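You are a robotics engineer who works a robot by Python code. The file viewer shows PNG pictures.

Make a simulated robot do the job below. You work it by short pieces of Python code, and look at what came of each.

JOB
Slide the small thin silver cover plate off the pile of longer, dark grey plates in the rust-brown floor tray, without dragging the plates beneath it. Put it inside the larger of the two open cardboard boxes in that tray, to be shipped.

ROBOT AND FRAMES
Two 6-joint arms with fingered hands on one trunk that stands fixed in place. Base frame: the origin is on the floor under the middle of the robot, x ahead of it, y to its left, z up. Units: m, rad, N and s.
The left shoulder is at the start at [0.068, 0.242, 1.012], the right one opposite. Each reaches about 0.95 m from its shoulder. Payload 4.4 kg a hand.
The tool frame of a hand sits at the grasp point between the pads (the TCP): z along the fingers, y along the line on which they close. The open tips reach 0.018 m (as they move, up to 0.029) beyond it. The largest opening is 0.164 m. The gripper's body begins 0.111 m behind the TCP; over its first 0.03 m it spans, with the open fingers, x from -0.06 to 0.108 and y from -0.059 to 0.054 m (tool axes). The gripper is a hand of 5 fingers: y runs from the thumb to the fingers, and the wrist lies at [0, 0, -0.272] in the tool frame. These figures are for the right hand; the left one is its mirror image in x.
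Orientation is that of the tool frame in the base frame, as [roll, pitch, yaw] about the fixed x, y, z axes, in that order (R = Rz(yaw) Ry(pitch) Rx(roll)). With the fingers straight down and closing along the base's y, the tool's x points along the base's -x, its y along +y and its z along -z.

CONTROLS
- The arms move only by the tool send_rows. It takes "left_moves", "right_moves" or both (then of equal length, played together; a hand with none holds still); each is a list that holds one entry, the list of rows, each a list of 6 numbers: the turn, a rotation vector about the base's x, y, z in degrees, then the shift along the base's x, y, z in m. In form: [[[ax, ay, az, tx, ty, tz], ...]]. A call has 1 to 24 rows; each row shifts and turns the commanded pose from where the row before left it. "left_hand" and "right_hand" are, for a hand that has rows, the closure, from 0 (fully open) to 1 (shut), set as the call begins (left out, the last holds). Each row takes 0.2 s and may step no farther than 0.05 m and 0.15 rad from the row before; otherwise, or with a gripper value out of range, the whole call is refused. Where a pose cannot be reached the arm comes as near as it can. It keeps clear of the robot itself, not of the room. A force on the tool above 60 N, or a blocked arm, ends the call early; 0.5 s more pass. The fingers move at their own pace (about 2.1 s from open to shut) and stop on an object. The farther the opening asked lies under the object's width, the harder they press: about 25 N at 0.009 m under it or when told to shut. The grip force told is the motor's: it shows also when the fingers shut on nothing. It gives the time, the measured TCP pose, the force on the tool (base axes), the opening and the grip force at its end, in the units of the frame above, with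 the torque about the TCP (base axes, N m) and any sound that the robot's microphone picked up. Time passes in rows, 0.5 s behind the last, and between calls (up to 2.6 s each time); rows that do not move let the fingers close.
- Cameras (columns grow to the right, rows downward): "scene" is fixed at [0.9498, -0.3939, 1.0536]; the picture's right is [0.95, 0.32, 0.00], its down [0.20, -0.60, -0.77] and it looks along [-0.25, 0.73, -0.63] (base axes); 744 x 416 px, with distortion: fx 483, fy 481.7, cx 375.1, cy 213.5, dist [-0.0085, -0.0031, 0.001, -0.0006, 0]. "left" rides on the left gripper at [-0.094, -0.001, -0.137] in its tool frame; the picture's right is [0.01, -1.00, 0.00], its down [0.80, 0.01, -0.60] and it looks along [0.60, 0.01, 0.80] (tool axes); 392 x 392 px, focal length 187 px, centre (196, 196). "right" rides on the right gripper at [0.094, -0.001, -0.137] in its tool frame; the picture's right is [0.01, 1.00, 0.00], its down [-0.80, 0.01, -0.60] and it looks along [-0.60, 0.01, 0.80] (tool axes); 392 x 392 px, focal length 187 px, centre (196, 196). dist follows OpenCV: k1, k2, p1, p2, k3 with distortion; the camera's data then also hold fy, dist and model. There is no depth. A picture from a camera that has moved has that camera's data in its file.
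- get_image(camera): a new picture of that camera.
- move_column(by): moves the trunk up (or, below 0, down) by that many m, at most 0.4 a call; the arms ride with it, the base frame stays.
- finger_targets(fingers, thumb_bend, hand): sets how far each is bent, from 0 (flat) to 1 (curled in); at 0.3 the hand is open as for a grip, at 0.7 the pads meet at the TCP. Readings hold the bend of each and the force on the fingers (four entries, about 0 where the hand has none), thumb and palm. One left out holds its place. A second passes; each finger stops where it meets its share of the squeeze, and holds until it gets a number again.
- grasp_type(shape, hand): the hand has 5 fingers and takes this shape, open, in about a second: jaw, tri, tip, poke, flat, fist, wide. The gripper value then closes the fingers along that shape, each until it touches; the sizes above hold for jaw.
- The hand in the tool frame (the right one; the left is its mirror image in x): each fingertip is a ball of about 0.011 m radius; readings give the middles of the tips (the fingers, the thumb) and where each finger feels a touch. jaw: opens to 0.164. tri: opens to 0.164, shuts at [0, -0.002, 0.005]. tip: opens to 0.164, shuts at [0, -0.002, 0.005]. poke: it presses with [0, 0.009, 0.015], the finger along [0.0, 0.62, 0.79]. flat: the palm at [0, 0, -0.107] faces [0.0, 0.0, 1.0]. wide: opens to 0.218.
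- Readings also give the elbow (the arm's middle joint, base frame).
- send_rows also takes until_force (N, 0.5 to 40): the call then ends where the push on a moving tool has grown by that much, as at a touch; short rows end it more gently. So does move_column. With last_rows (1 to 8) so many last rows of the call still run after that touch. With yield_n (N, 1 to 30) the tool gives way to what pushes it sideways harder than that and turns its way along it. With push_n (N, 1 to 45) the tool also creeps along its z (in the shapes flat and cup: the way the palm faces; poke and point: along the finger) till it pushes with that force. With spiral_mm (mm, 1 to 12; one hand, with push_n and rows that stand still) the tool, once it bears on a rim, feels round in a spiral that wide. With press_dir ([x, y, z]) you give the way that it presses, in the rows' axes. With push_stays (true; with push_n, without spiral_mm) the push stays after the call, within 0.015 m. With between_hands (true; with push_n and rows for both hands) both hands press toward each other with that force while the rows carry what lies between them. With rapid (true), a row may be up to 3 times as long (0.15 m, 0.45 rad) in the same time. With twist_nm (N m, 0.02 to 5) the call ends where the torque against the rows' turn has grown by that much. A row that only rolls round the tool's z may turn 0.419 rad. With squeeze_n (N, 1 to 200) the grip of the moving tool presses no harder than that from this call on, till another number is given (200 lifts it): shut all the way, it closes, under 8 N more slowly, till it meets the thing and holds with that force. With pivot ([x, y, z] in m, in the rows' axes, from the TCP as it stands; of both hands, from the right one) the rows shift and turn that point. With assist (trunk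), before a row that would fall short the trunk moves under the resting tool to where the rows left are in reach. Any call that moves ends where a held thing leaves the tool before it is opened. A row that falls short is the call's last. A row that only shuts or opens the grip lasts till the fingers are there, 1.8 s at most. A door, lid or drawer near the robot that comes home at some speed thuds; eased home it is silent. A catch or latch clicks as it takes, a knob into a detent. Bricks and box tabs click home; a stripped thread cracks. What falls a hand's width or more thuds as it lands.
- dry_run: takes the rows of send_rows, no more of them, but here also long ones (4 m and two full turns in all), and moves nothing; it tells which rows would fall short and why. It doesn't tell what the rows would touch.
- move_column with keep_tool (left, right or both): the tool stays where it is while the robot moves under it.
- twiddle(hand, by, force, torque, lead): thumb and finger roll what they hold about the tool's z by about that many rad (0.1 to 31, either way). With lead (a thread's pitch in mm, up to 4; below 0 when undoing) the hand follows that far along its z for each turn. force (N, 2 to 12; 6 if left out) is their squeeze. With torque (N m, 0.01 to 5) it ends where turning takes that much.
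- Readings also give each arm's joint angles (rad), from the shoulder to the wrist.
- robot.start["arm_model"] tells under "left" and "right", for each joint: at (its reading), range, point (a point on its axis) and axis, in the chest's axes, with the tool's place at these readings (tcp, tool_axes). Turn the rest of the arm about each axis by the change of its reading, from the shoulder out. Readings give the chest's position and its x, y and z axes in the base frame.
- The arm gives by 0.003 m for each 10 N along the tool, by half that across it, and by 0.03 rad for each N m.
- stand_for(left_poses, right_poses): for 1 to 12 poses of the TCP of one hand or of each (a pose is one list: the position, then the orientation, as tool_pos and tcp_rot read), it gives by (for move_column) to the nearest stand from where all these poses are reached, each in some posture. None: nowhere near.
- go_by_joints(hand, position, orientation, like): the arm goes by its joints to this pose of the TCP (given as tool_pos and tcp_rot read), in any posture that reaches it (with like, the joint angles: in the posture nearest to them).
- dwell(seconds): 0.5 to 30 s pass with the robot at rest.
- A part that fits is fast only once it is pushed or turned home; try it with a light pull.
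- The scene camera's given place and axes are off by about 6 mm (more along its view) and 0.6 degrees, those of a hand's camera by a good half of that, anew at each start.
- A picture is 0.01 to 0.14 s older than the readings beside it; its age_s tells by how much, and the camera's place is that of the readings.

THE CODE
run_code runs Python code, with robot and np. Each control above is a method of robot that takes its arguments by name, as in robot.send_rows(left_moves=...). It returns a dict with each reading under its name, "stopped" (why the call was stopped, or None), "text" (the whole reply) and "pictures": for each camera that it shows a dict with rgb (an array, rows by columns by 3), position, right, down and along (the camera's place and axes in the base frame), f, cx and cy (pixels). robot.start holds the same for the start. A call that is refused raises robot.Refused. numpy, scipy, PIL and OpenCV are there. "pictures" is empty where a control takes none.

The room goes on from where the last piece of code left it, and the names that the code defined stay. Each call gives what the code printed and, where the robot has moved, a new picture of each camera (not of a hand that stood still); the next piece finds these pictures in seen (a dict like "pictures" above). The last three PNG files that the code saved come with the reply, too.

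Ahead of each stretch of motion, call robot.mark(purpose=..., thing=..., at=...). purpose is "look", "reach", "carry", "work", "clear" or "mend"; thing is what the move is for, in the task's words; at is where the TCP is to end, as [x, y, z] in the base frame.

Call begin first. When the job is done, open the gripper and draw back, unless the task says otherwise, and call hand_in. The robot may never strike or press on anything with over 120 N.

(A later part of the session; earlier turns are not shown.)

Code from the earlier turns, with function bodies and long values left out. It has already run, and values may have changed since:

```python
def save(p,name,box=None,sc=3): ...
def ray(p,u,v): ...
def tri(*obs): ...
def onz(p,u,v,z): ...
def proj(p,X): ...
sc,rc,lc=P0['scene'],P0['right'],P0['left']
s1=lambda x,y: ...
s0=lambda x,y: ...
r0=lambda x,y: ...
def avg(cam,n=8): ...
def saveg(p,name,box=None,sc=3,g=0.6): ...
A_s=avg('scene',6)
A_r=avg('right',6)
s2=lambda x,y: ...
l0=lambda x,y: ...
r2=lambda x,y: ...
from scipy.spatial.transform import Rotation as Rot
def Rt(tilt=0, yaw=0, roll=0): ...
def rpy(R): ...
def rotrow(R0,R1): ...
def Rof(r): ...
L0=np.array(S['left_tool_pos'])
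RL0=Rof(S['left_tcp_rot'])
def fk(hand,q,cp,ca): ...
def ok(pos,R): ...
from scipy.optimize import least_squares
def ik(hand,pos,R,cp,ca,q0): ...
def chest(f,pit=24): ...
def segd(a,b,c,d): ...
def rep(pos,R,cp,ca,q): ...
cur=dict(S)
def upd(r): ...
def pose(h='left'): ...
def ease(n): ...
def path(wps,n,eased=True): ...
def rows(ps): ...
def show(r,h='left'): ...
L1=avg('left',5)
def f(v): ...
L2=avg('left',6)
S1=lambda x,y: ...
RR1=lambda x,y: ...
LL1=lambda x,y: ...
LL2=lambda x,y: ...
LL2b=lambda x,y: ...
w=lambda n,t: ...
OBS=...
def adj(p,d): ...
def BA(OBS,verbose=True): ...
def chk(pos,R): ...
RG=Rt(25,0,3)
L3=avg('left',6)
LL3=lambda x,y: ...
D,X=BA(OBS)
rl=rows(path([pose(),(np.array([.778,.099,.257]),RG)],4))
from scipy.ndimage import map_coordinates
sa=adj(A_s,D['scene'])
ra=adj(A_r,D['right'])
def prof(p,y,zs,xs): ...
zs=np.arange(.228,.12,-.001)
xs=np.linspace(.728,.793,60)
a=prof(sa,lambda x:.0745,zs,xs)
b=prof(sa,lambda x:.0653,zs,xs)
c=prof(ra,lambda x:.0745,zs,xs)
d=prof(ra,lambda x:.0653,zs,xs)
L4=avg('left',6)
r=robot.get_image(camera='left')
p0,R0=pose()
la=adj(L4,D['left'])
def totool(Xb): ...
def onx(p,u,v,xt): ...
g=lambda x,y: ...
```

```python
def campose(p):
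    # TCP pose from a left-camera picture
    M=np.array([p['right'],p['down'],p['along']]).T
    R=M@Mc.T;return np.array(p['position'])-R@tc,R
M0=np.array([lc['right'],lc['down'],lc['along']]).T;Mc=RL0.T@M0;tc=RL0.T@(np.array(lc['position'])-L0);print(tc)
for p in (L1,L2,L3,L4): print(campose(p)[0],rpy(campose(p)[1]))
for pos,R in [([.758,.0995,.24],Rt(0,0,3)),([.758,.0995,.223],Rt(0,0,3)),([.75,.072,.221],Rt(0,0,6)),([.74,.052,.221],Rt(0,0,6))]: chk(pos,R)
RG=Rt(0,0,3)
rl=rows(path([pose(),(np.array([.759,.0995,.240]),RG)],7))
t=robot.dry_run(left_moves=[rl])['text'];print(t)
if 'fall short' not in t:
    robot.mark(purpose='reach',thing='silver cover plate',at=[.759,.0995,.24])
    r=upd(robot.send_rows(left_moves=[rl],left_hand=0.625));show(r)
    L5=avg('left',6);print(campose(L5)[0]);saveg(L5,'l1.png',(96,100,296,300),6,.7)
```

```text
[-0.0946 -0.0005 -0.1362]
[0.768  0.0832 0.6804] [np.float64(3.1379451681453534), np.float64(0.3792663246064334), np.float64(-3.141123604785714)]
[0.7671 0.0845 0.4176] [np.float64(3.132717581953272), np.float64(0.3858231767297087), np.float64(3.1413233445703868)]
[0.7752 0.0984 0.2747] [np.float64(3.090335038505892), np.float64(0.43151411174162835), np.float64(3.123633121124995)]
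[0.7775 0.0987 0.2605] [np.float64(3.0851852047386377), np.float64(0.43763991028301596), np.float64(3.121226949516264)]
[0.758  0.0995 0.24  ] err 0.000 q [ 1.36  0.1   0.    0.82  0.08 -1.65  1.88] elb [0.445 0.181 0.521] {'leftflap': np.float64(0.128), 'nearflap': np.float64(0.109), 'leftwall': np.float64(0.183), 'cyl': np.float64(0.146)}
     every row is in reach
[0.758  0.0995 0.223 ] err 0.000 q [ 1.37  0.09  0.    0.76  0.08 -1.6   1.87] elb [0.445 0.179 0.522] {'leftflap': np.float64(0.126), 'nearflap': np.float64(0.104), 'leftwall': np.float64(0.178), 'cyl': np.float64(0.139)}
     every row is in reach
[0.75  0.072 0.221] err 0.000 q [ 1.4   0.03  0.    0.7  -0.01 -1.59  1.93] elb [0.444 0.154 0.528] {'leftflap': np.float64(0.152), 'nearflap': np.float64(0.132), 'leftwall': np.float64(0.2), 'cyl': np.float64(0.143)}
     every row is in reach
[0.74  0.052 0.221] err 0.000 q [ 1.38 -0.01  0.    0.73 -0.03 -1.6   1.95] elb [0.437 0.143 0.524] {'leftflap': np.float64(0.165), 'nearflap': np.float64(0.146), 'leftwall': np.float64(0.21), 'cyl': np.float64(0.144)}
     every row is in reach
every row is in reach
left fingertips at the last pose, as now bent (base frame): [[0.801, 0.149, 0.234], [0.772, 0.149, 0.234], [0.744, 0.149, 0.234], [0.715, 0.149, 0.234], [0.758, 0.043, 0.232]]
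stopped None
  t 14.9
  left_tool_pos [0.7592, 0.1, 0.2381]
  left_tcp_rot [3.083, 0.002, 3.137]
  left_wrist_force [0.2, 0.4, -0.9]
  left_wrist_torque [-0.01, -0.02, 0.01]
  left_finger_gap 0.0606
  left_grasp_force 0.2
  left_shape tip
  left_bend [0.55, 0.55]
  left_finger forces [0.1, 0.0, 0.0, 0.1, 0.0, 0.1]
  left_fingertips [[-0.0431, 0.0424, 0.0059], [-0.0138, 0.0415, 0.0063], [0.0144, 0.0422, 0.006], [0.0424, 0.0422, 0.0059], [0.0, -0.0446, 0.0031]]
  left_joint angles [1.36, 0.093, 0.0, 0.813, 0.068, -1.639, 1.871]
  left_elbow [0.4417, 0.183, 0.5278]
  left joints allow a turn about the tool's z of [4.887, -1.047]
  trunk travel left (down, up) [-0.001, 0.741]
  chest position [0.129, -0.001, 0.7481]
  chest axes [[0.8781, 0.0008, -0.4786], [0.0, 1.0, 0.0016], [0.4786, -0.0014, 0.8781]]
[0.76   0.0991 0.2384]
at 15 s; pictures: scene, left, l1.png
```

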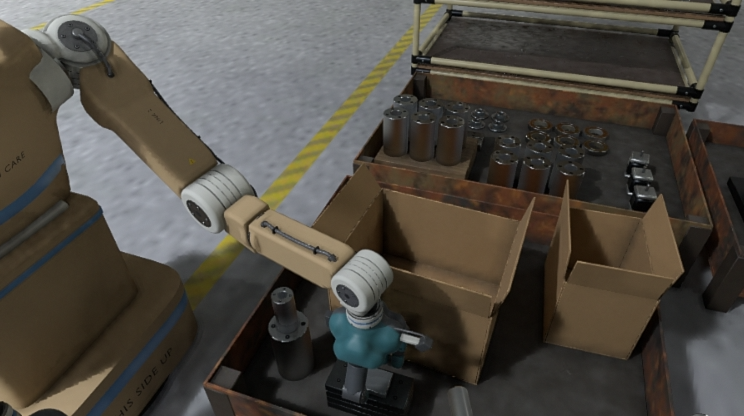

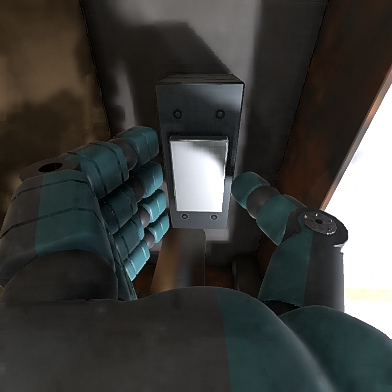

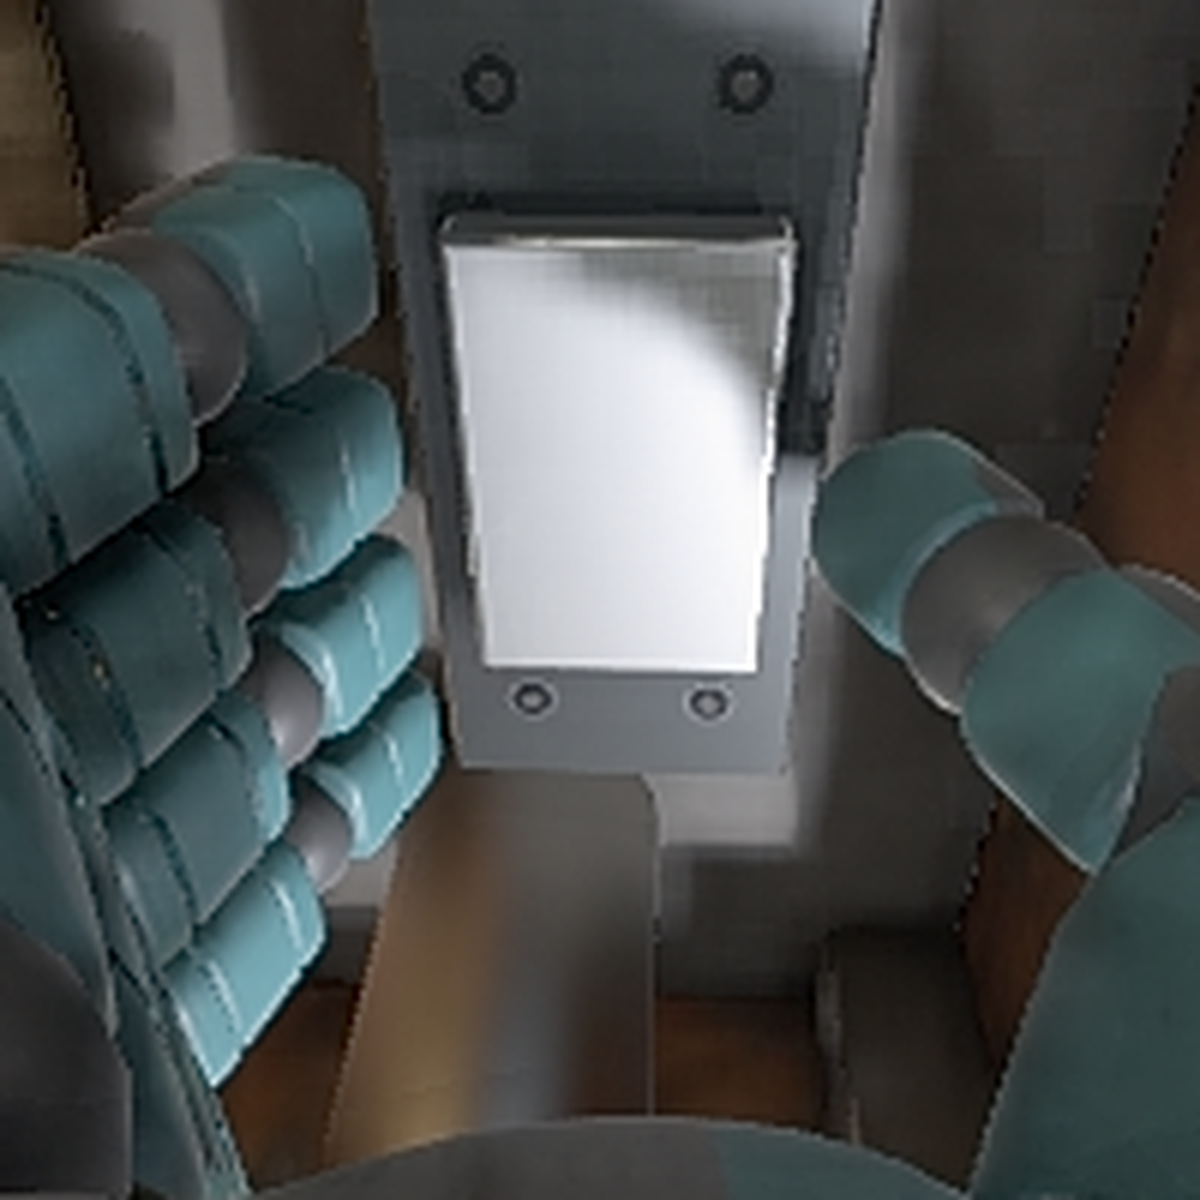

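```python
LL5=lambda x,y:('left',L5,96+x/6,100+y/6)
LL4=lambda x,y:('left',L4,60+x/4,100+y/4)
for n,(x,y) in {'h1':(708,703),'h2':(532,698),'h3':(489,85),'h4':(745,84),'pnl':(757,671),'pfl':(484,666),'pfr':(441,238),'pnr':(795,240),'dnl':(789,772),'dfl':(459,768)}.items(): OBS[n].append(LL5(x,y))
for n,(x,y) in {'h1':(613,580),'h2':(499,579),'h3':(489,193),'h4':(617,191),'pnl':(641,540),'pfl':(470,537),'pfr':(461,258),'pnr':(648,258)}.items(): OBS[n].append(LL4(x,y))
def BA2(OBS):
    names=list(OBS);X0=np.array([tri(*[o[1:] for o in OBS[n]])[0] for n in names])
    cams=['scene','left','right'];sg={'scene':[.006,.006,.009,.0105,.0105,.0105],'left':[.0035]*3+[.006]*3,'right':[.0035]*3+[.006]*3}
    key=lambda p:tuple(np.round(p['position'],4))
    views=sorted({key(o[1]) for n in names for o in OBS[n] if o[0]!='scene'});nv=len(views);k0=18+6*nv
    def cam(c,p,D,E):
        d=D[c]+(E[key(p)] if c!='scene' else 0);return adj(p,d)
    def f(v):
        D=dict(zip(cams,v[:18].reshape(3,6)));E=dict(zip(views,v[18:k0].reshape(-1,6)));Xs=v[k0:].reshape(-1,3)
        res=[D[c]/np.array(sg[c]) for c in cams]+[E[k]/np.array([.0007]*3+[.002]*3) for k in views]
        cache={}
        for n,x in zip(names,Xs):
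            for c,p,u,vv in OBS[n]:
                k=(c,key(p))
                if k not in cache: cache[k]=cam(c,p,D,E)
                res.append((proj(cache[k],x)-[u,vv])/(.25 if n[0]=='h' else .5 if n[0]=='p' else .7))
        XX=dict(zip(names,Xs))
        res.append(np.array([XX[a][2]-XX['h1'][2] for a in('h2','h3','h4')]+[XX[a][2]-XX['pnl'][2] for a in('pfl','pfr','pnr')])/.0003)
        return np.concatenate(res)
    s=least_squares(f,np.r_[np.zeros(k0),X0.ravel()],loss='soft_l1',x_scale='jac',max_nfev=40)
    D=dict(zip(cams,s.x[:18].reshape(3,6)));E=dict(zip(views,s.x[18:k0].reshape(-1,6)));XX=dict(zip(names,s.x[k0:].reshape(-1,3)))
    sd=np.sqrt(np.diag(np.linalg.inv(s.jac.T@s.jac)))[k0:].reshape(-1,3)
    print(D)
    for n,e in zip(names,sd): print(n,XX[n],e.round(4),np.round([np.linalg.norm(proj(cam(c,p,D,E),XX[n])-[u,vv]) for c,p,u,vv in OBS[n]],1))
    return D,XX,(lambda c,p:cam(c,p,D,E))
D,X,camf=BA2(OBS)
la=camf('left',L5)
xf=(X['pfr'][0]+X['pnr'][0])/2
for v in (239,214):
    o,d=ray(la,96+620/6,100+v/6);print('front face z',(o+d*(xf-o[0])/d[0])[2])
p0,R0=pose()
for t in cur['left_fingertips']:
    Xb=p0+R0@np.array(t);uv=proj(la,Xb);print(Xb,(uv-[96,100])*6, 'r',6*187*.011/((Xb-la['position'])@la['along']))
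```

```text
{'scene': array([-0.0014, -0.0021,  0.003 ,  0.0044, -0.0084,  0.0048]), 'left': array([-0.0002, -0.0018,  0.0016, -0.0009,  0.0018, -0.002 ]), 'right': array([-0.0008,  0.    , -0.003 ,  0.0022, -0.0018,  0.0015])}
h1 [0.7009 0.0814 0.2074] [0.002  0.0029 0.0021] [0.1 0.2 0.4 0.1 0.1 0.1 0. ]
h2 [0.7006 0.1166 0.2074] [0.002  0.003  0.0021] [0.  0.3 0.4 0.1 0.1 0.1 0.1]
h3 [0.8166 0.117  0.2074] [0.0021 0.0029 0.0021] [0.  0.1 0.4 0.1 0.1 0.  0.2]
h4 [0.8167 0.0816 0.2074] [0.0021 0.0029 0.0021] [0.2 0.5 0.2 0.1 0.1 0.1 0.1]
pnl [0.7187 0.0738 0.218 ] [0.0021 0.0029 0.0021] [0.4 0.6 0.3 0.1 0.4 0.3 0.1]
pfl [0.7185 0.1236 0.218 ] [0.0021 0.003  0.0021] [0.2 0.  0.5 0.1 0.3 0.1 0.2]
pfr [0.7989 0.1241 0.218 ] [0.0021 0.0029 0.0021] [0.3 0.5 0.3 0.3 0.4 0.5 0.3]
pnr [0.7988 0.0739 0.218 ] [0.0021 0.0029 0.0021] [0.5 0.5 0.4 0.3 0.3 0.1 0.3]
dnl [0.6794 0.0642 0.2055] [0.0022 0.003  0.0026] [0.6 0.1 0.3 0.1 0.1 0.6]
dfl [0.6799 0.1334 0.2076] [0.0023 0.003  0.0026] [0.6 0.3 0.2 0.3 0.5 0.1]
dfr [0.8388 0.1334 0.2059] [0.0023 0.0031 0.0037] [0.7 0.4 0.4 0.4 0.1]
dnr [0.8384 0.0652 0.2058] [0.0022 0.003  0.003 ] [0.3 0.4 0.4 0.3 0.1]
cyl [0.5749 0.1307 0.3566] [0.0022 0.0031 0.0027] [0.4 1.  0.7 0.5]
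tray [ 0.4712 -0.0206  0.2315] [0.0027 0.0033 0.0034] [0.5 0.8 0.1]
box nl top [0.6219 0.2344 0.3499] [0.0023 0.0034 0.0031] [1.8 0.4 0.9]
box fl top [0.6417 0.5263 0.3492] [0.0026 0.0034 0.004 ] [0.1 0.1]
lflap far [0.5938 0.5279 0.4141] [0.0026 0.0033 0.004 ] [0.4 0.2]
lflap near [0.5752 0.2439 0.4151] [0.0024 0.0033 0.0026] [0.8 0.5]
nflap l [0.6236 0.2106 0.4289] [0.0021 0.0032 0.0023] [0.4 0.3 0.4]
nflap r [0.9493 0.187  0.4292] [0.0024 0.0035 0.0037] [0.2 0.2]
box nr bot [0.9583 0.2097 0.1268] [0.0027 0.0037 0.005 ] [0.1 1.  0.5 0.2]
box fr top [0.9747 0.5019 0.3518] [0.003  0.0072 0.0068] [0. 0.]
base [ 0.841  -0.3264  0.0068] [0.0029 0.0045 0.0059] [1.1 0.5 0.1 0.5]
front face z 0.21830613576103935
front face z 0.20804353098359682
[0.8025 0.1425 0.2348] [270.5165 254.4667] r 85.55916469392832
[0.7732 0.1417 0.2343] [314.9836 450.5694] r 76.11334931619103
[0.745  0.1425 0.2346] [338.8063 605.0747] r 69.00969227466064
[0.717  0.1427 0.2346] [362.6161 731.5376] r 63.107326922257926
[0.759  0.0557 0.2324] [902.516  537.4603] r 73.75179956464173
at 15 s; pictures: none, as the robot has not moved
```

```python
def tips():
    p0,R0=pose();return np.array([p0+R0@np.array(t) for t in cur['left_fingertips']])
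robot.mark(purpose='reach',thing='silver cover plate',at=[.759,.0965,.224])
dz=[3.5,3.5,2.8,2,1.4,.9];dy=[1.3,1.2,.8,.2,0,0]
rl=[[0,0,0,0,-b/1000,-a/1000] for a,b in zip(dz,dy)]
r=upd(robot.send_rows(left_moves=[rl],until_force=3));show(r);print(tips())
L6=avg('left',5);print(campose(L6)[0]);saveg(L6,'l1.png',(96,80,296,280),6,.7)
```

```text
stopped None
  t 16.4
  left_tool_pos [0.7595, 0.0956, 0.2224]
  left_tcp_rot [3.083, 0.002, 3.137]
  left_wrist_force [-0.7, 0.4, 0.8]
  left_wrist_torque [0.06, 0.03, 0.01]
  left_finger_gap 0.0608
  left_grasp_force 0.1
  left_shape tip
  left_bend [0.55, 0.55]
  left_finger forces [0.5, 0.5, 0.5, 0.5, 0.0, 0.0]
  left_fingertips [[-0.0431, 0.0424, 0.0059], [-0.0138, 0.0415, 0.0063], [0.0144, 0.0422, 0.006], [0.0424, 0.0422, 0.0059], [0.0, -0.0446, 0.0031]]
  left_touch [[-0.0429, 0.0375, 0.0164], [-0.0143, 0.0377, 0.0161], [0.0136, 0.0381, 0.016], [0.0415, 0.0376, 0.0158], None]
  left_joint angles [1.367, 0.084, 0.0, 0.756, 0.061, -1.588, 1.874]
  left_elbow [0.4407, 0.177, 0.5329]
  left joints allow a turn about the tool's z of [4.887, -1.047]
  trunk travel left (down, up) [-0.001, 0.741]
  chest position [0.1289, -0.0011, 0.7482]
  chest axes [[0.8782, 0.0008, -0.4783], [0.0, 1.0, 0.0017], [0.4783, -0.0015, 0.8782]]
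[[0.8028 0.1381 0.2191]
 [0.7735 0.1373 0.2186]
 [0.7453 0.1381 0.2189]
 [0.7173 0.1383 0.2189]
 [0.7593 0.0513 0.2167]]
[0.7588 0.0954 0.2243]
at 16 s; pictures: scene, left, l1.png
```

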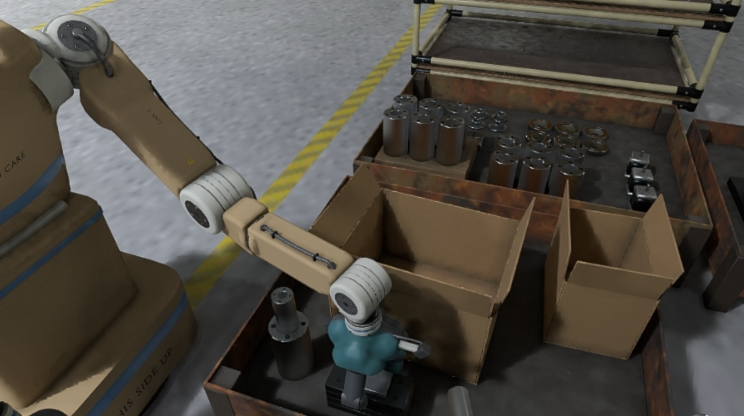

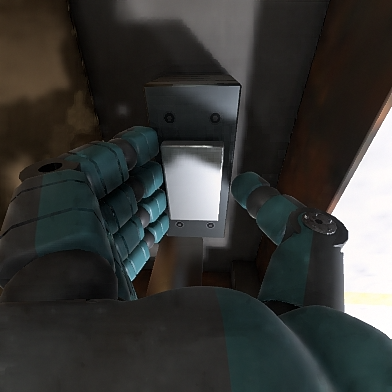

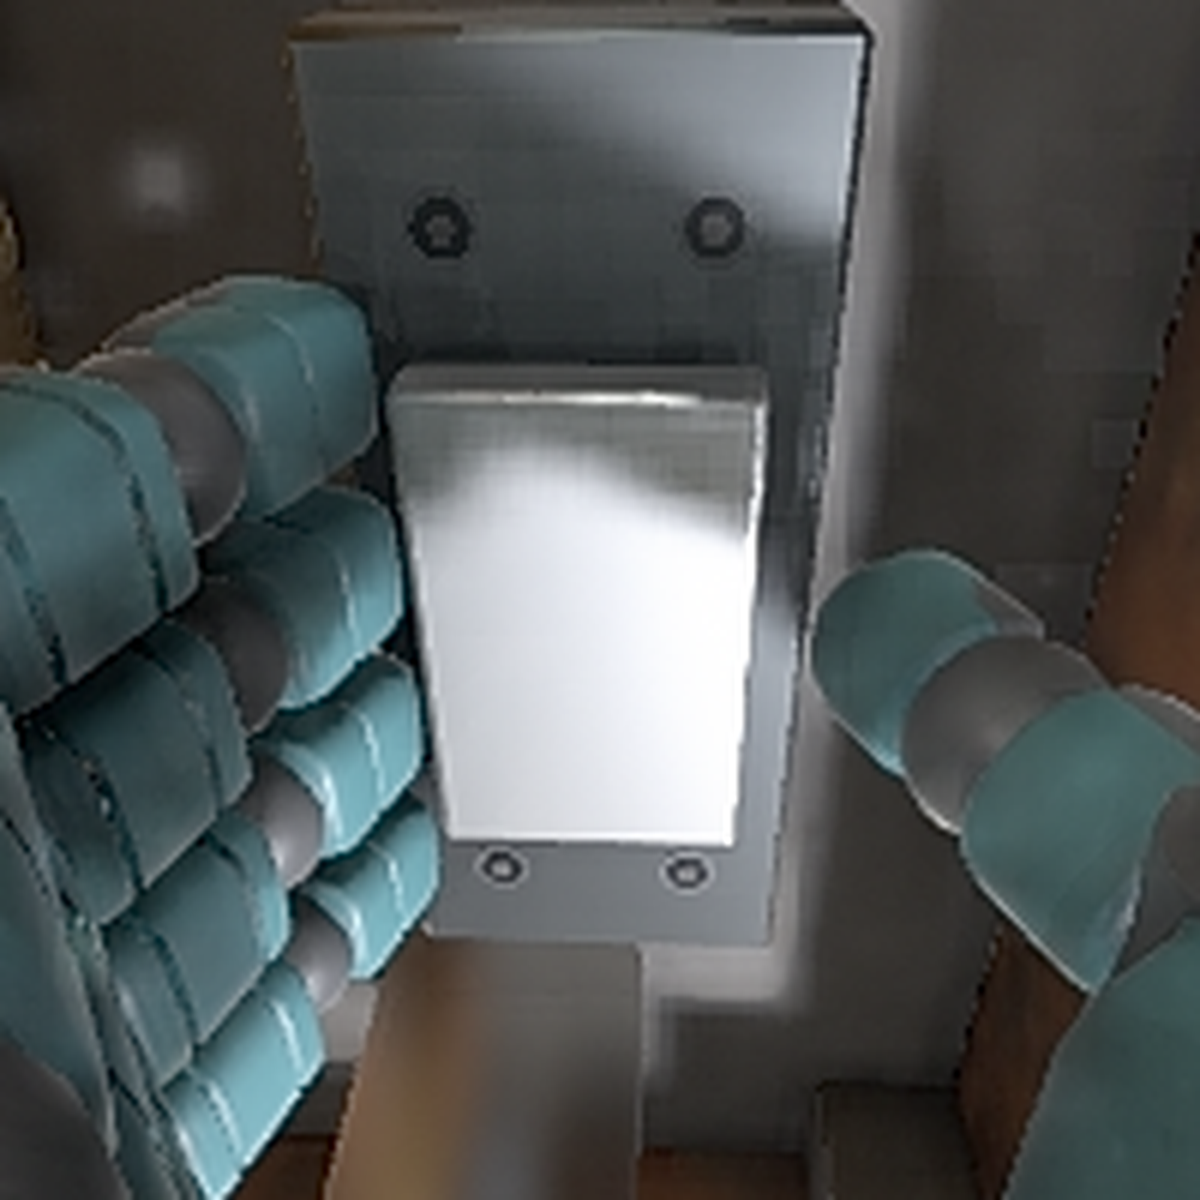

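```python
def about(ptool,items):
    # items: (shift of the tool point from now, extra rotvec deg from now) -> TCP poses
    p0,R0=pose();c=p0+R0@np.array(ptool);out=[(p0,R0)]
    for d,rv in items:
        R=Rot.from_rotvec(np.radians(rv)).as_matrix()@R0
        out.append((c+np.array(d)-R@np.array(ptool),R))
    return out
ys=[.5,2.5,5.5,9,13,17,20.5,23.5,25.5];zs=[1.6,2.3,2.3,2.3,2.3,2.3,2.3,2.3,2.3];ro=[0,0,.2,.7,1.3,1.9,2.4,2.8,3]
ps=about([0,.042,.006],[([0,-y/1000,z/1000],[a,0,0]) for y,z,a in zip(ys,zs,ro)])
rl=rows(ps);t=robot.dry_run(left_moves=[rl])['text'];print(t)
if 'fall short' not in t:
    robot.mark(purpose='work',thing='silver cover plate',at=[float(v) for v in ps[-1][0]])
    r=upd(robot.send_rows(left_moves=[rl],until_force=7));show(r);print(tips())
    L7=avg('left',5);print(campose(L7)[0]);saveg(L7,'l1.png',(96,80,296,280),6,.7)
```

```text
every row is in reach
left fingertips at the last pose, as now bent (base frame): [[0.801, 0.112, 0.223], [0.772, 0.112, 0.223], [0.744, 0.112, 0.223], [0.715, 0.112, 0.223], [0.758, 0.025, 0.217]]
stopped None
  t 19.4
  left_tool_pos [0.758, 0.0688, 0.2243]
  left_tcp_rot [3.03, -0.001, 3.139]
  left_wrist_force [-0.6, -0.6, 1.8]
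  left_wrist_torque [0.06, -0.08, 0.0]
  left_finger_gap 0.0615
  left_grasp_force 0.1
  left_shape tip
  left_bend [0.55, 0.55]
  left_finger forces [1.0, 0.2, 0.1, 0.0, 0.1, 0.1]
  left_fingertips [[-0.0428, 0.0416, 0.0073], [-0.0139, 0.0428, 0.0072], [0.0138, 0.0423, 0.0077], [0.0422, 0.0414, 0.0066], [0.0, -0.0446, 0.0031]]
  left_touch [[-0.0455, 0.0457, 0.0184], None, None, None, None]
  left_joint angles [1.44, 0.03, 0.0, 0.628, -0.007, -1.553, 1.929]
  left_elbow [0.4499, 0.152, 0.5495]
  left joints allow a turn about the tool's z of [4.887, -1.047]
  trunk travel left (down, up) [-0.001, 0.741]
  chest position [0.129, -0.0013, 0.7482]
  chest axes [[0.8781, 0.0009, -0.4784], [0.0, 1.0, 0.0019], [0.4784, -0.0017, 0.8781]]
[[0.8009 0.1108 0.2216]
 [0.772  0.1121 0.2219]
 [0.7443 0.1117 0.2214]
 [0.7159 0.1108 0.2224]
 [0.7579 0.0248 0.2163]]
[0.7586 0.0686 0.2245]
at 19 s; pictures: scene, left, l1.png
```

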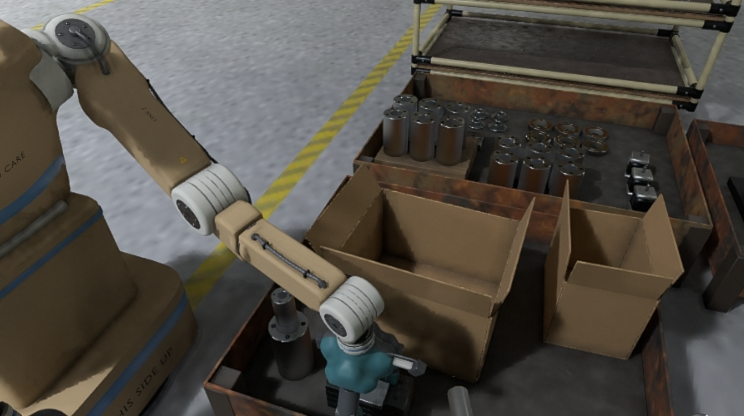

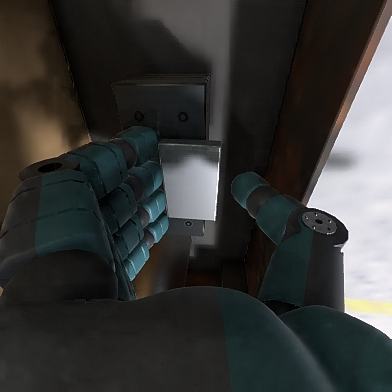

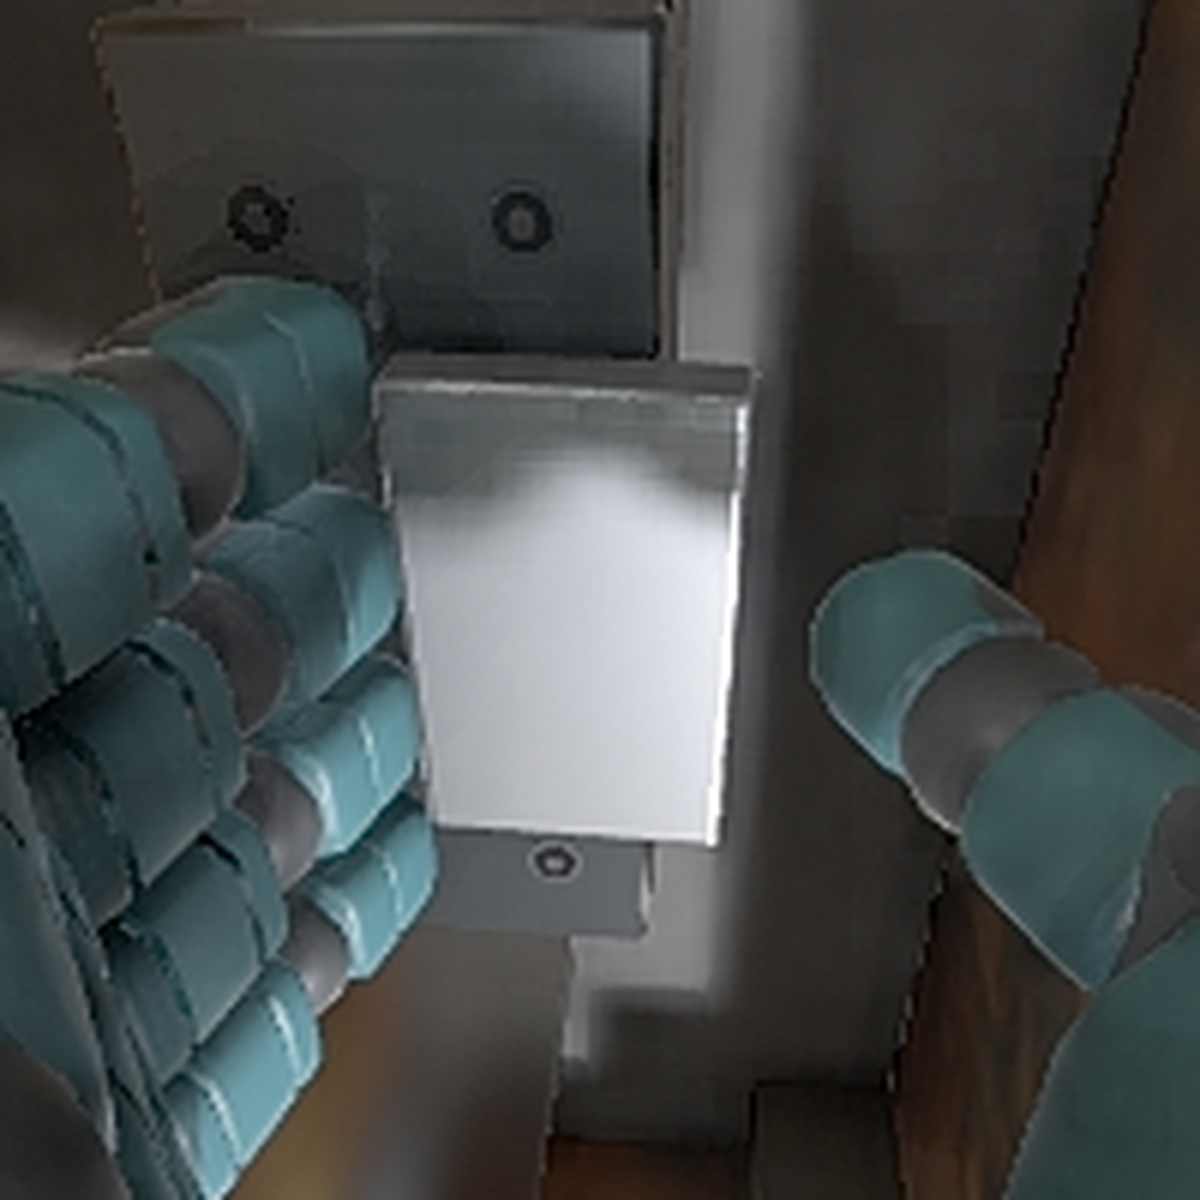

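```python
def loc(p,org,k,pts,z):
    q=adj(p,D['left']);return np.array([onz(q,org[0]+x/k,org[1]+y/k,z)[:2] for x,y in pts])
print('holes before',loc(L6,(96,80),6,[(440,228),(716,228),(687,873)],.2074))
print('holes now',loc(L7,(96,80),6,[(258,219),(522,222),(553,861)],.2074))
print('plate now',loc(L7,(96,80),6,[(376,385),(750,403),(718,845),(432,826)],.218))
robot.mark(purpose='work',thing='silver cover plate',at=[float(v) for v in pose()[0]])
r=upd(robot.send_rows(left_moves=[[[0]*6]*3],left_hand=0.76,squeeze_n=14));show(r);print(tips())
L8=avg('left',5);print(campose(L8)[0]);saveg(L8,'l1.png',(96,80,296,280),6,.7)
```

```text
holes before [[0.8158 0.1169]
 [0.8158 0.0814]
 [0.7    0.0814]]
holes now [[0.816  0.1156]
 [0.8161 0.0804]
 [0.7006 0.0808]]
plate now [[0.798  0.0992]
 [0.7971 0.05  ]
 [0.7181 0.0501]
 [0.718  0.1   ]]
stopped None
  t 20.8
  left_tool_pos [0.7576, 0.0693, 0.2247]
  left_tcp_rot [3.029, -0.003, 3.14]
  left_wrist_force [0.5, 0.0, 1.6]
  left_mean force [0.55, 0.69, 1.97]
  left_wrist_torque [0.12, -0.1, 0.01]
  left_finger_gap 0.048
  left_grasp_force 14.3
  left_shape tip
  left_bend [0.58, 0.59]
  left_finger forces [3.9, 4.1, 4.9, 1.2, 10.7, 0.0]
  left_fingertips [[-0.0436, 0.0363, 0.0067], [-0.0139, 0.0364, 0.0059], [0.0141, 0.0363, 0.0058], [0.0433, 0.0361, 0.0057], [-0.0004, -0.0344, 0.0017]]
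  left_touch [[-0.0429, 0.0314, 0.0126], [-0.0143, 0.0287, 0.009], [0.0129, 0.029, 0.0072], [0.0384, 0.0275, 0.0064], [0.0004, -0.0238, 0.0041]]
  left_joint angles [1.438, 0.03, 0.0, 0.635, -0.01, -1.557, 1.93]
  left_elbow [0.4486, 0.1505, 0.5494]
  left joints allow a turn about the tool's z of [4.887, -1.047]
  trunk travel left (down, up) [-0.001, 0.741]
  chest position [0.1289, -0.0012, 0.7482]
  chest axes [[0.8782, 0.001, -0.4783], [0.0, 1.0, 0.0019], [0.4783, -0.0017, 0.8782]]
[[0.8013 0.1061 0.222 ]
 [0.7716 0.1061 0.2229]
 [0.7436 0.106  0.2231]
 [0.7144 0.1059 0.2232]
 [0.7579 0.0353 0.2191]]
[0.7579 0.0695 0.2245]
at 21 s; pictures: scene, left, l1.png
```

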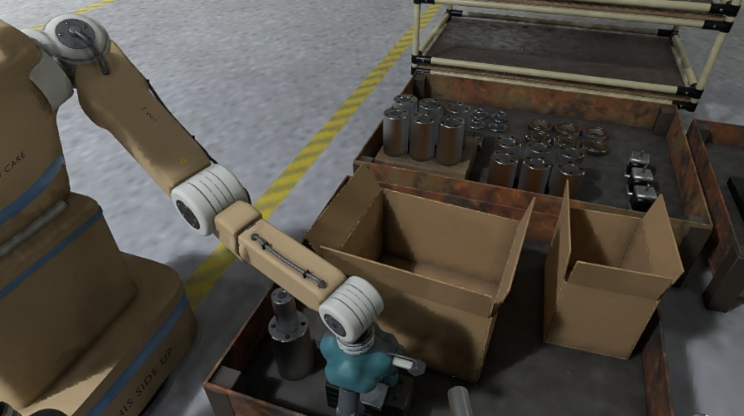

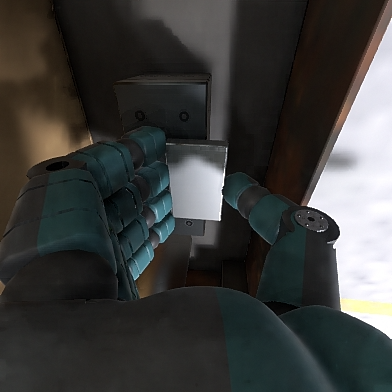

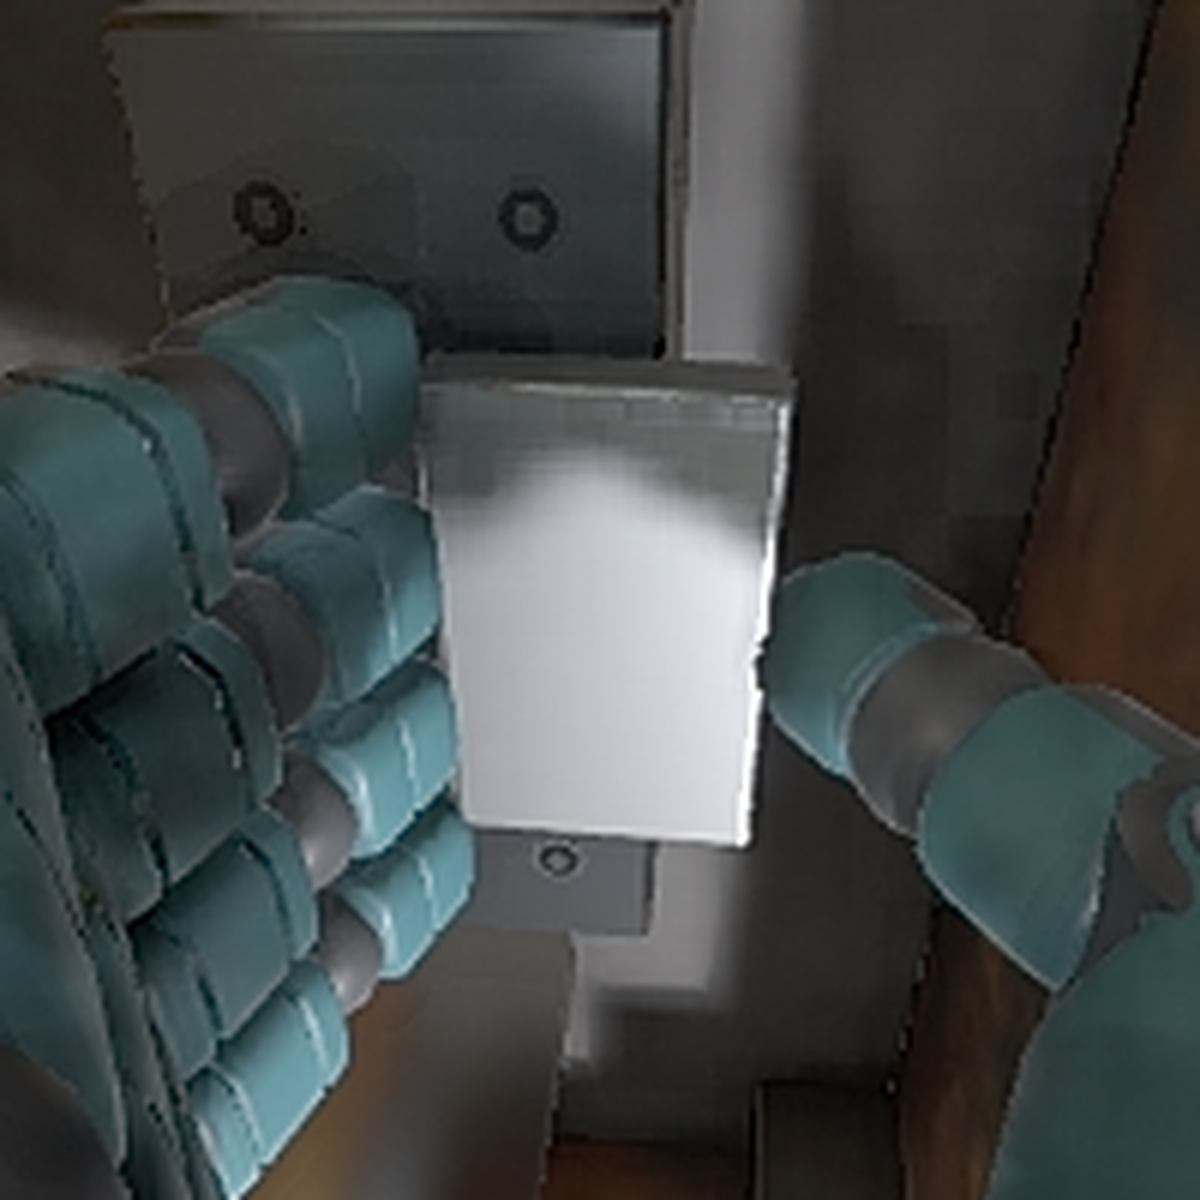

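```python
p0,R0=pose();la=adj(L8,D['left']);g=lambda x,y:(96+x/6,80+y/6)
dip=onx(la,*g(940,735),0);kn=onx(la,318,219,-.016);kn[0]=0;print(dip,kn)
print('dip r',np.linalg.norm(onx(la,*g(843,745),0)-dip))
print('wall top inner',[onz(la,u,v,.2315) for u,v in [(352,50),(322,150),(303,203)]])
saveg(L8,'l2.png',(200,0,392,300),4,.7)
ball=np.array([0,-.0344,.002])
def wallclear(p,R,wy=-.017,wz=.2345):
    best=1
    for a,b,ra,rb in((ball,dip,.012,.014),(dip,kn,.014,.017)):
        for t in np.linspace(0,1,12):
            c=p+R@(a+t*(b-a));d=np.hypot(max(c[1]-wy,0),max(c[2]-wz,0))-(ra+t*(rb-ra));best=min(best,d)
    return best
it=[(2,.6,0),(5.5,1,0),(9.5,1.2,0),(13,1.5,-.8),(16,2,-2),(18.5,2.5,-3.5),(22,4,-6),(26,7,-9),(29.5,12,-11),(31,22,-12)]
ps=about([0,.036,.006],[([0,-y/1000,z/1000],[a,0,0]) for y,z,a in it])
for p,R in ps: print(p,round(wallclear(p,R),4))
```

```text
[ 0.     -0.0452 -0.0153] [ 0.     -0.0731 -0.0514]
dip r 0.013579215657357717
wall top inner [array([ 0.8547, -0.0096,  0.2315]), array([ 0.8025, -0.0149,  0.2315]), array([ 0.7576, -0.0172,  0.2315])]
[0.7576 0.0693 0.2247] 0.0128
[0.7576 0.0673 0.2253] 0.012
[0.7576 0.0638 0.2257] 0.0099
[0.7576 0.0598 0.2259] 0.0074
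[0.7576 0.0563 0.2267] 0.0065
[0.7576 0.0534 0.228 ] 0.0066
[0.7576 0.051  0.2294] 0.0073
[0.7576 0.0477 0.2325] 0.0091
[0.7576 0.044  0.2374] 0.0112
[0.7576 0.0408 0.2436] 0.013
[0.7576 0.0395 0.2542] 0.0185
at 21 s; pictures: l2.png
```

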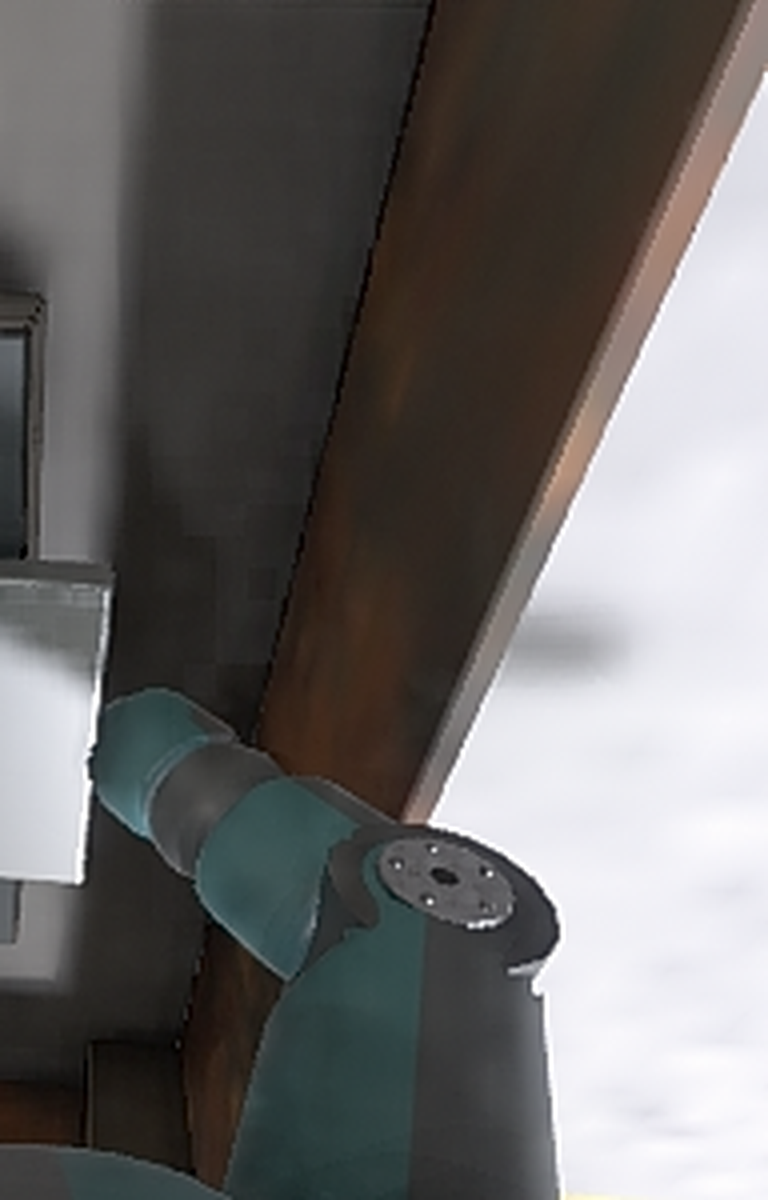

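```python
it=[(2,.6,0),(5.5,1,0),(9.5,1.2,0),(13,1.4,-.6),(16.5,1.8,-1.8),(19.5,2.4,-3.3),(22,3.2,-4.8),(23.5,4,-6)]
ps=about([0,.036,.006],[([0,-y/1000,z/1000],[a,0,0]) for y,z,a in it]);print([round(wallclear(*x),4) for x in ps])
rl=rows(ps);t=robot.dry_run(left_moves=[rl])['text'];print(t)
if 'fall short' not in t:
    robot.mark(purpose='work',thing='silver cover plate',at=[float(v) for v in ps[-1][0]])
    r=upd(robot.send_rows(left_moves=[rl],until_force=9));show(r);print(tips())
    L9=avg('left',5);print(campose(L9)[0]);saveg(L9,'l1.png',(96,80,296,280),6,.7)
```

```text
[np.float64(0.0128), np.float64(0.012), np.float64(0.0099), np.float64(0.0074), np.float64(0.0061), np.float64(0.0058), np.float64(0.0063), np.float64(0.007), np.float64(0.0081)]
every row is in reach
left fingertips at the last pose, as now bent (base frame): [[0.801, 0.083, 0.227], [0.772, 0.083, 0.227], [0.744, 0.083, 0.227], [0.715, 0.083, 0.227], [0.758, 0.012, 0.23]]
stopped None
  t 22.7
  left_tool_pos [0.7571, 0.0469, 0.2322]
  left_tcp_rot [3.14, 0.0, -3.138]
  left_wrist_force [0.2, -0.8, -1.9]
  left_wrist_torque [0.01, -0.02, -0.03]
  left_finger_gap 0.0478
  left_grasp_force 13.7
  left_shape tip
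  left_bend [0.58, 0.59]
  left_finger forces [2.3, 3.3, 4.8, 1.2, 11.3, 0.1]
  left_fingertips [[-0.0429, 0.0348, 0.0061], [-0.0137, 0.0351, 0.006], [0.0146, 0.0343, 0.0059], [0.0432, 0.0351, 0.0061], [-0.0004, -0.0354, 0.0033]]
  left_touch [[-0.0431, 0.0253, 0.005], [-0.0138, 0.0257, 0.0051], [0.0138, 0.0254, 0.0061], [0.038, 0.0263, 0.0062], [-0.0004, -0.0242, 0.0034]]
  left_joint angles [1.41, 0.037, 0.0, 0.714, 0.093, -1.569, 1.925]
  left_elbow [0.4437, 0.1564, 0.539]
  left joints allow a turn about the tool's z of [4.887, -1.047]
  trunk travel left (down, up) [-0.001, 0.741]
  chest position [0.1292, -0.0012, 0.7481]
  chest axes [[0.878, 0.0008, -0.4787], [0.0, 1.0, 0.0018], [0.4787, -0.0016, 0.878]]
[[0.7999 0.0819 0.2262]
 [0.7707 0.0821 0.2263]
 [0.7424 0.0812 0.2264]
 [0.7138 0.0819 0.2262]
 [0.7576 0.0115 0.2288]]
[0.7567 0.0453 0.2335]
at 23 s; pictures: scene, left, l1.png
```

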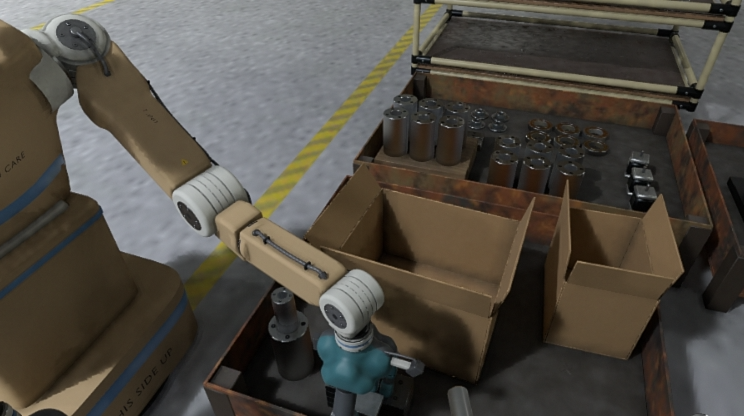

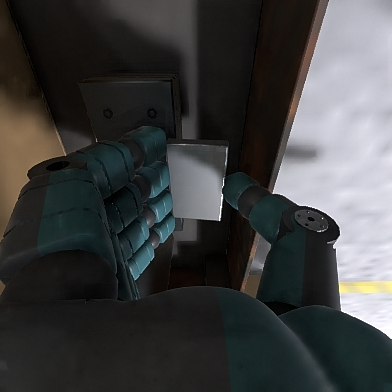

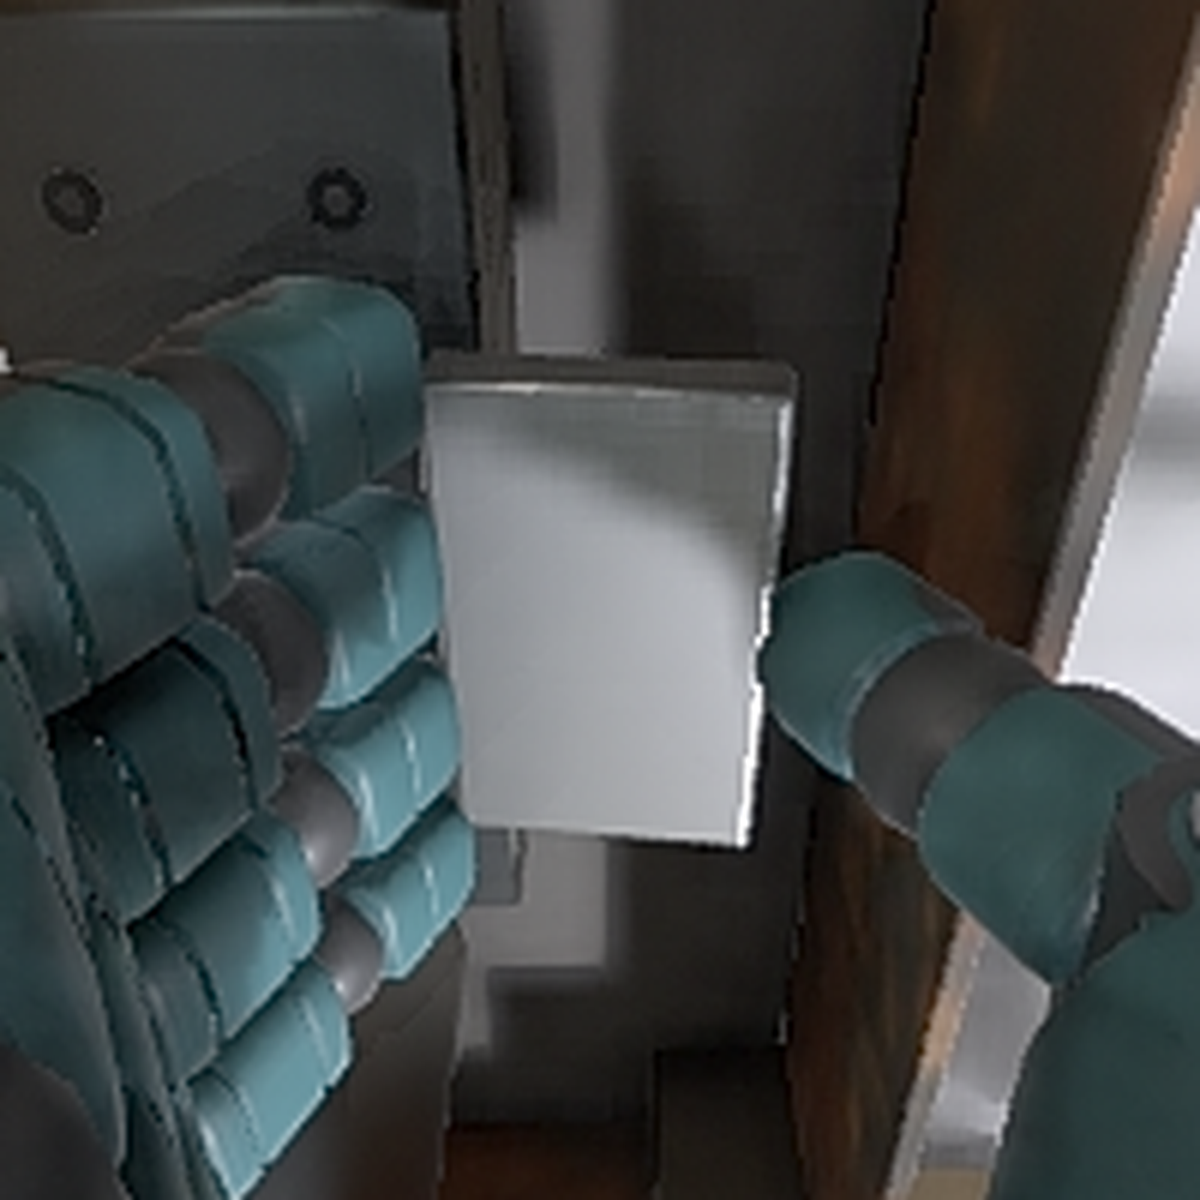

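```python
print('holes now',loc(L9,(96,80),6,[(73,201),(338,198)],.2074))
dz=np.array([0,0,.002])
edges={'leftflap':(X['lflap near']+dz,X['lflap far']+dz),'nearflap':(X['nflap l']+dz,X['nflap r']+dz),'leftwall':(X['box nl top']+dz,X['box fl top']+dz)}
cp,ca=cur['chest position'],cur['chest axes']
pf,Rf,Pf=fk('left',cur['left_joint angles'],cp,ca);off=pose()[0]-pf;print('off',off,'elbow off',np.array(cur['left_elbow'])-Pf[3])
cpc=np.array(cp)+off
def reach(pos,R):
    p0,R0=pose();return 'fall short' not in robot.dry_run(left_moves=[[rotrow(R0,R)+list(np.array(pos)-p0)]])['text']
for y in (.35,.38):
    lo,hi=.73,.78
    for i in range(5):
        m=(lo+hi)/2
        if reach([m,y,.149],Rt(0,0,2)): lo=m
        else: hi=m
    for x in (lo,lo-.004): rep([x,y,.149],Rt(0,0,2),cpc,ca,cur['left_joint angles'])
W=[pose(),(np.array([.763,.043,.28]),Rt(2)),(np.array([.79,.07,.40]),Rt(9)),(np.array([.81,.135,.478]),Rt(14)),(np.array([.815,.24,.488]),Rt(15)),(np.array([.803,.335,.45]),Rt(12,0,1)),(np.array([.775,.352,.30]),Rt(3,0,2))]
ps=path(W,24);rl=rows(ps);print(np.linalg.norm(np.array(rl)[:,3:],axis=1).round(3))
print(robot.dry_run(left_moves=[rl])['text'])
hp=[np.array(v) for v in [(-.055,.036,.017),(.055,.036,.017),(-.064,.088,-.05),(.064,.088,-.05),(-.058,.065,-.005),(.058,.065,-.005),(0,-.035,.015),(0,-.06,-.005),(0,-.092,-.05),(-.115,0,-.137),(.064,0,-.14)]]
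def boxclear(p,R):
    E=list(edges.values())+[(X['box nl top']+dz,np.array([.955,.205,.352]))]
    return min(segd(p+R@h,p+R@h,*e) for h in hp for e in E)
print([round(boxclear(*x),3) for x in ps])
```

```text
holes now [[0.8153 0.116 ]
 [0.8154 0.0805]]
off [ 0.0032  0.0025 -0.0091] elbow off [-0.0006  0.0035 -0.0038]
[0.7597 0.35   0.149 ] err 0.000 q [ 1.33  0.45  0.    0.39  0.35 -1.27  1.49] elb [0.459 0.302 0.544] {'leftflap': np.float64(0.057), 'nearflap': np.float64(0.122), 'leftwall': np.float64(0.105)}
[0.7557 0.35   0.149 ] err 0.000 q [ 1.29  0.45  0.    0.47  0.35 -1.3   1.51] elb [0.45  0.307 0.534] {'leftflap': np.float64(0.05), 'nearflap': np.float64(0.123), 'leftwall': np.float64(0.1)}
[0.7534 0.38   0.149 ] err 0.000 q [ 1.31  0.49  0.    0.39  0.38 -1.27  1.45] elb [0.454 0.318 0.545] {'leftflap': np.float64(0.055), 'nearflap': np.float64(0.146), 'leftwall': np.float64(0.103)}
[0.7494 0.38   0.149 ] err 0.000 q [ 1.27  0.49  0.    0.47  0.38 -1.3   1.47] elb [0.446 0.323 0.534] {'leftflap': np.float64(0.048), 'nearflap': np.float64(0.147), 'leftwall': np.float64(0.098)}
[0.008 0.013 0.018 0.024 0.03  0.034 0.033 0.032 0.036 0.035 0.028 0.031 0.035 0.033 0.036 0.038 0.028 0.021 0.028 0.03  0.027 0.023 0.017 0.01 ]
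every row is in reach
left fingertips at the last pose, as now bent (base frame): [[0.82, 0.387, 0.298], [0.791, 0.387, 0.296], [0.763, 0.387, 0.295], [0.734, 0.388, 0.293], [0.776, 0.316, 0.296]]
[np.float64(0.107), np.float64(0.103), np.float64(0.097), np.float64(0.09), np.float64(0.085), np.float64(0.08), np.float64(0.056), np.float64(0.044), np.float64(0.045), np.float64(0.043), np.float64(0.036), np.float64(0.029), np.float64(0.025), np.float64(0.047), np.float64(0.044), np.float64(0.059), np.float64(0.069), np.float64(0.08), np.float64(0.069), np.float64(0.058), np.float64(0.057), np.float64(0.058), np.float64(0.043), np.float64(0.038), np.float64(0.037)]
at 23 s; pictures: scene
```

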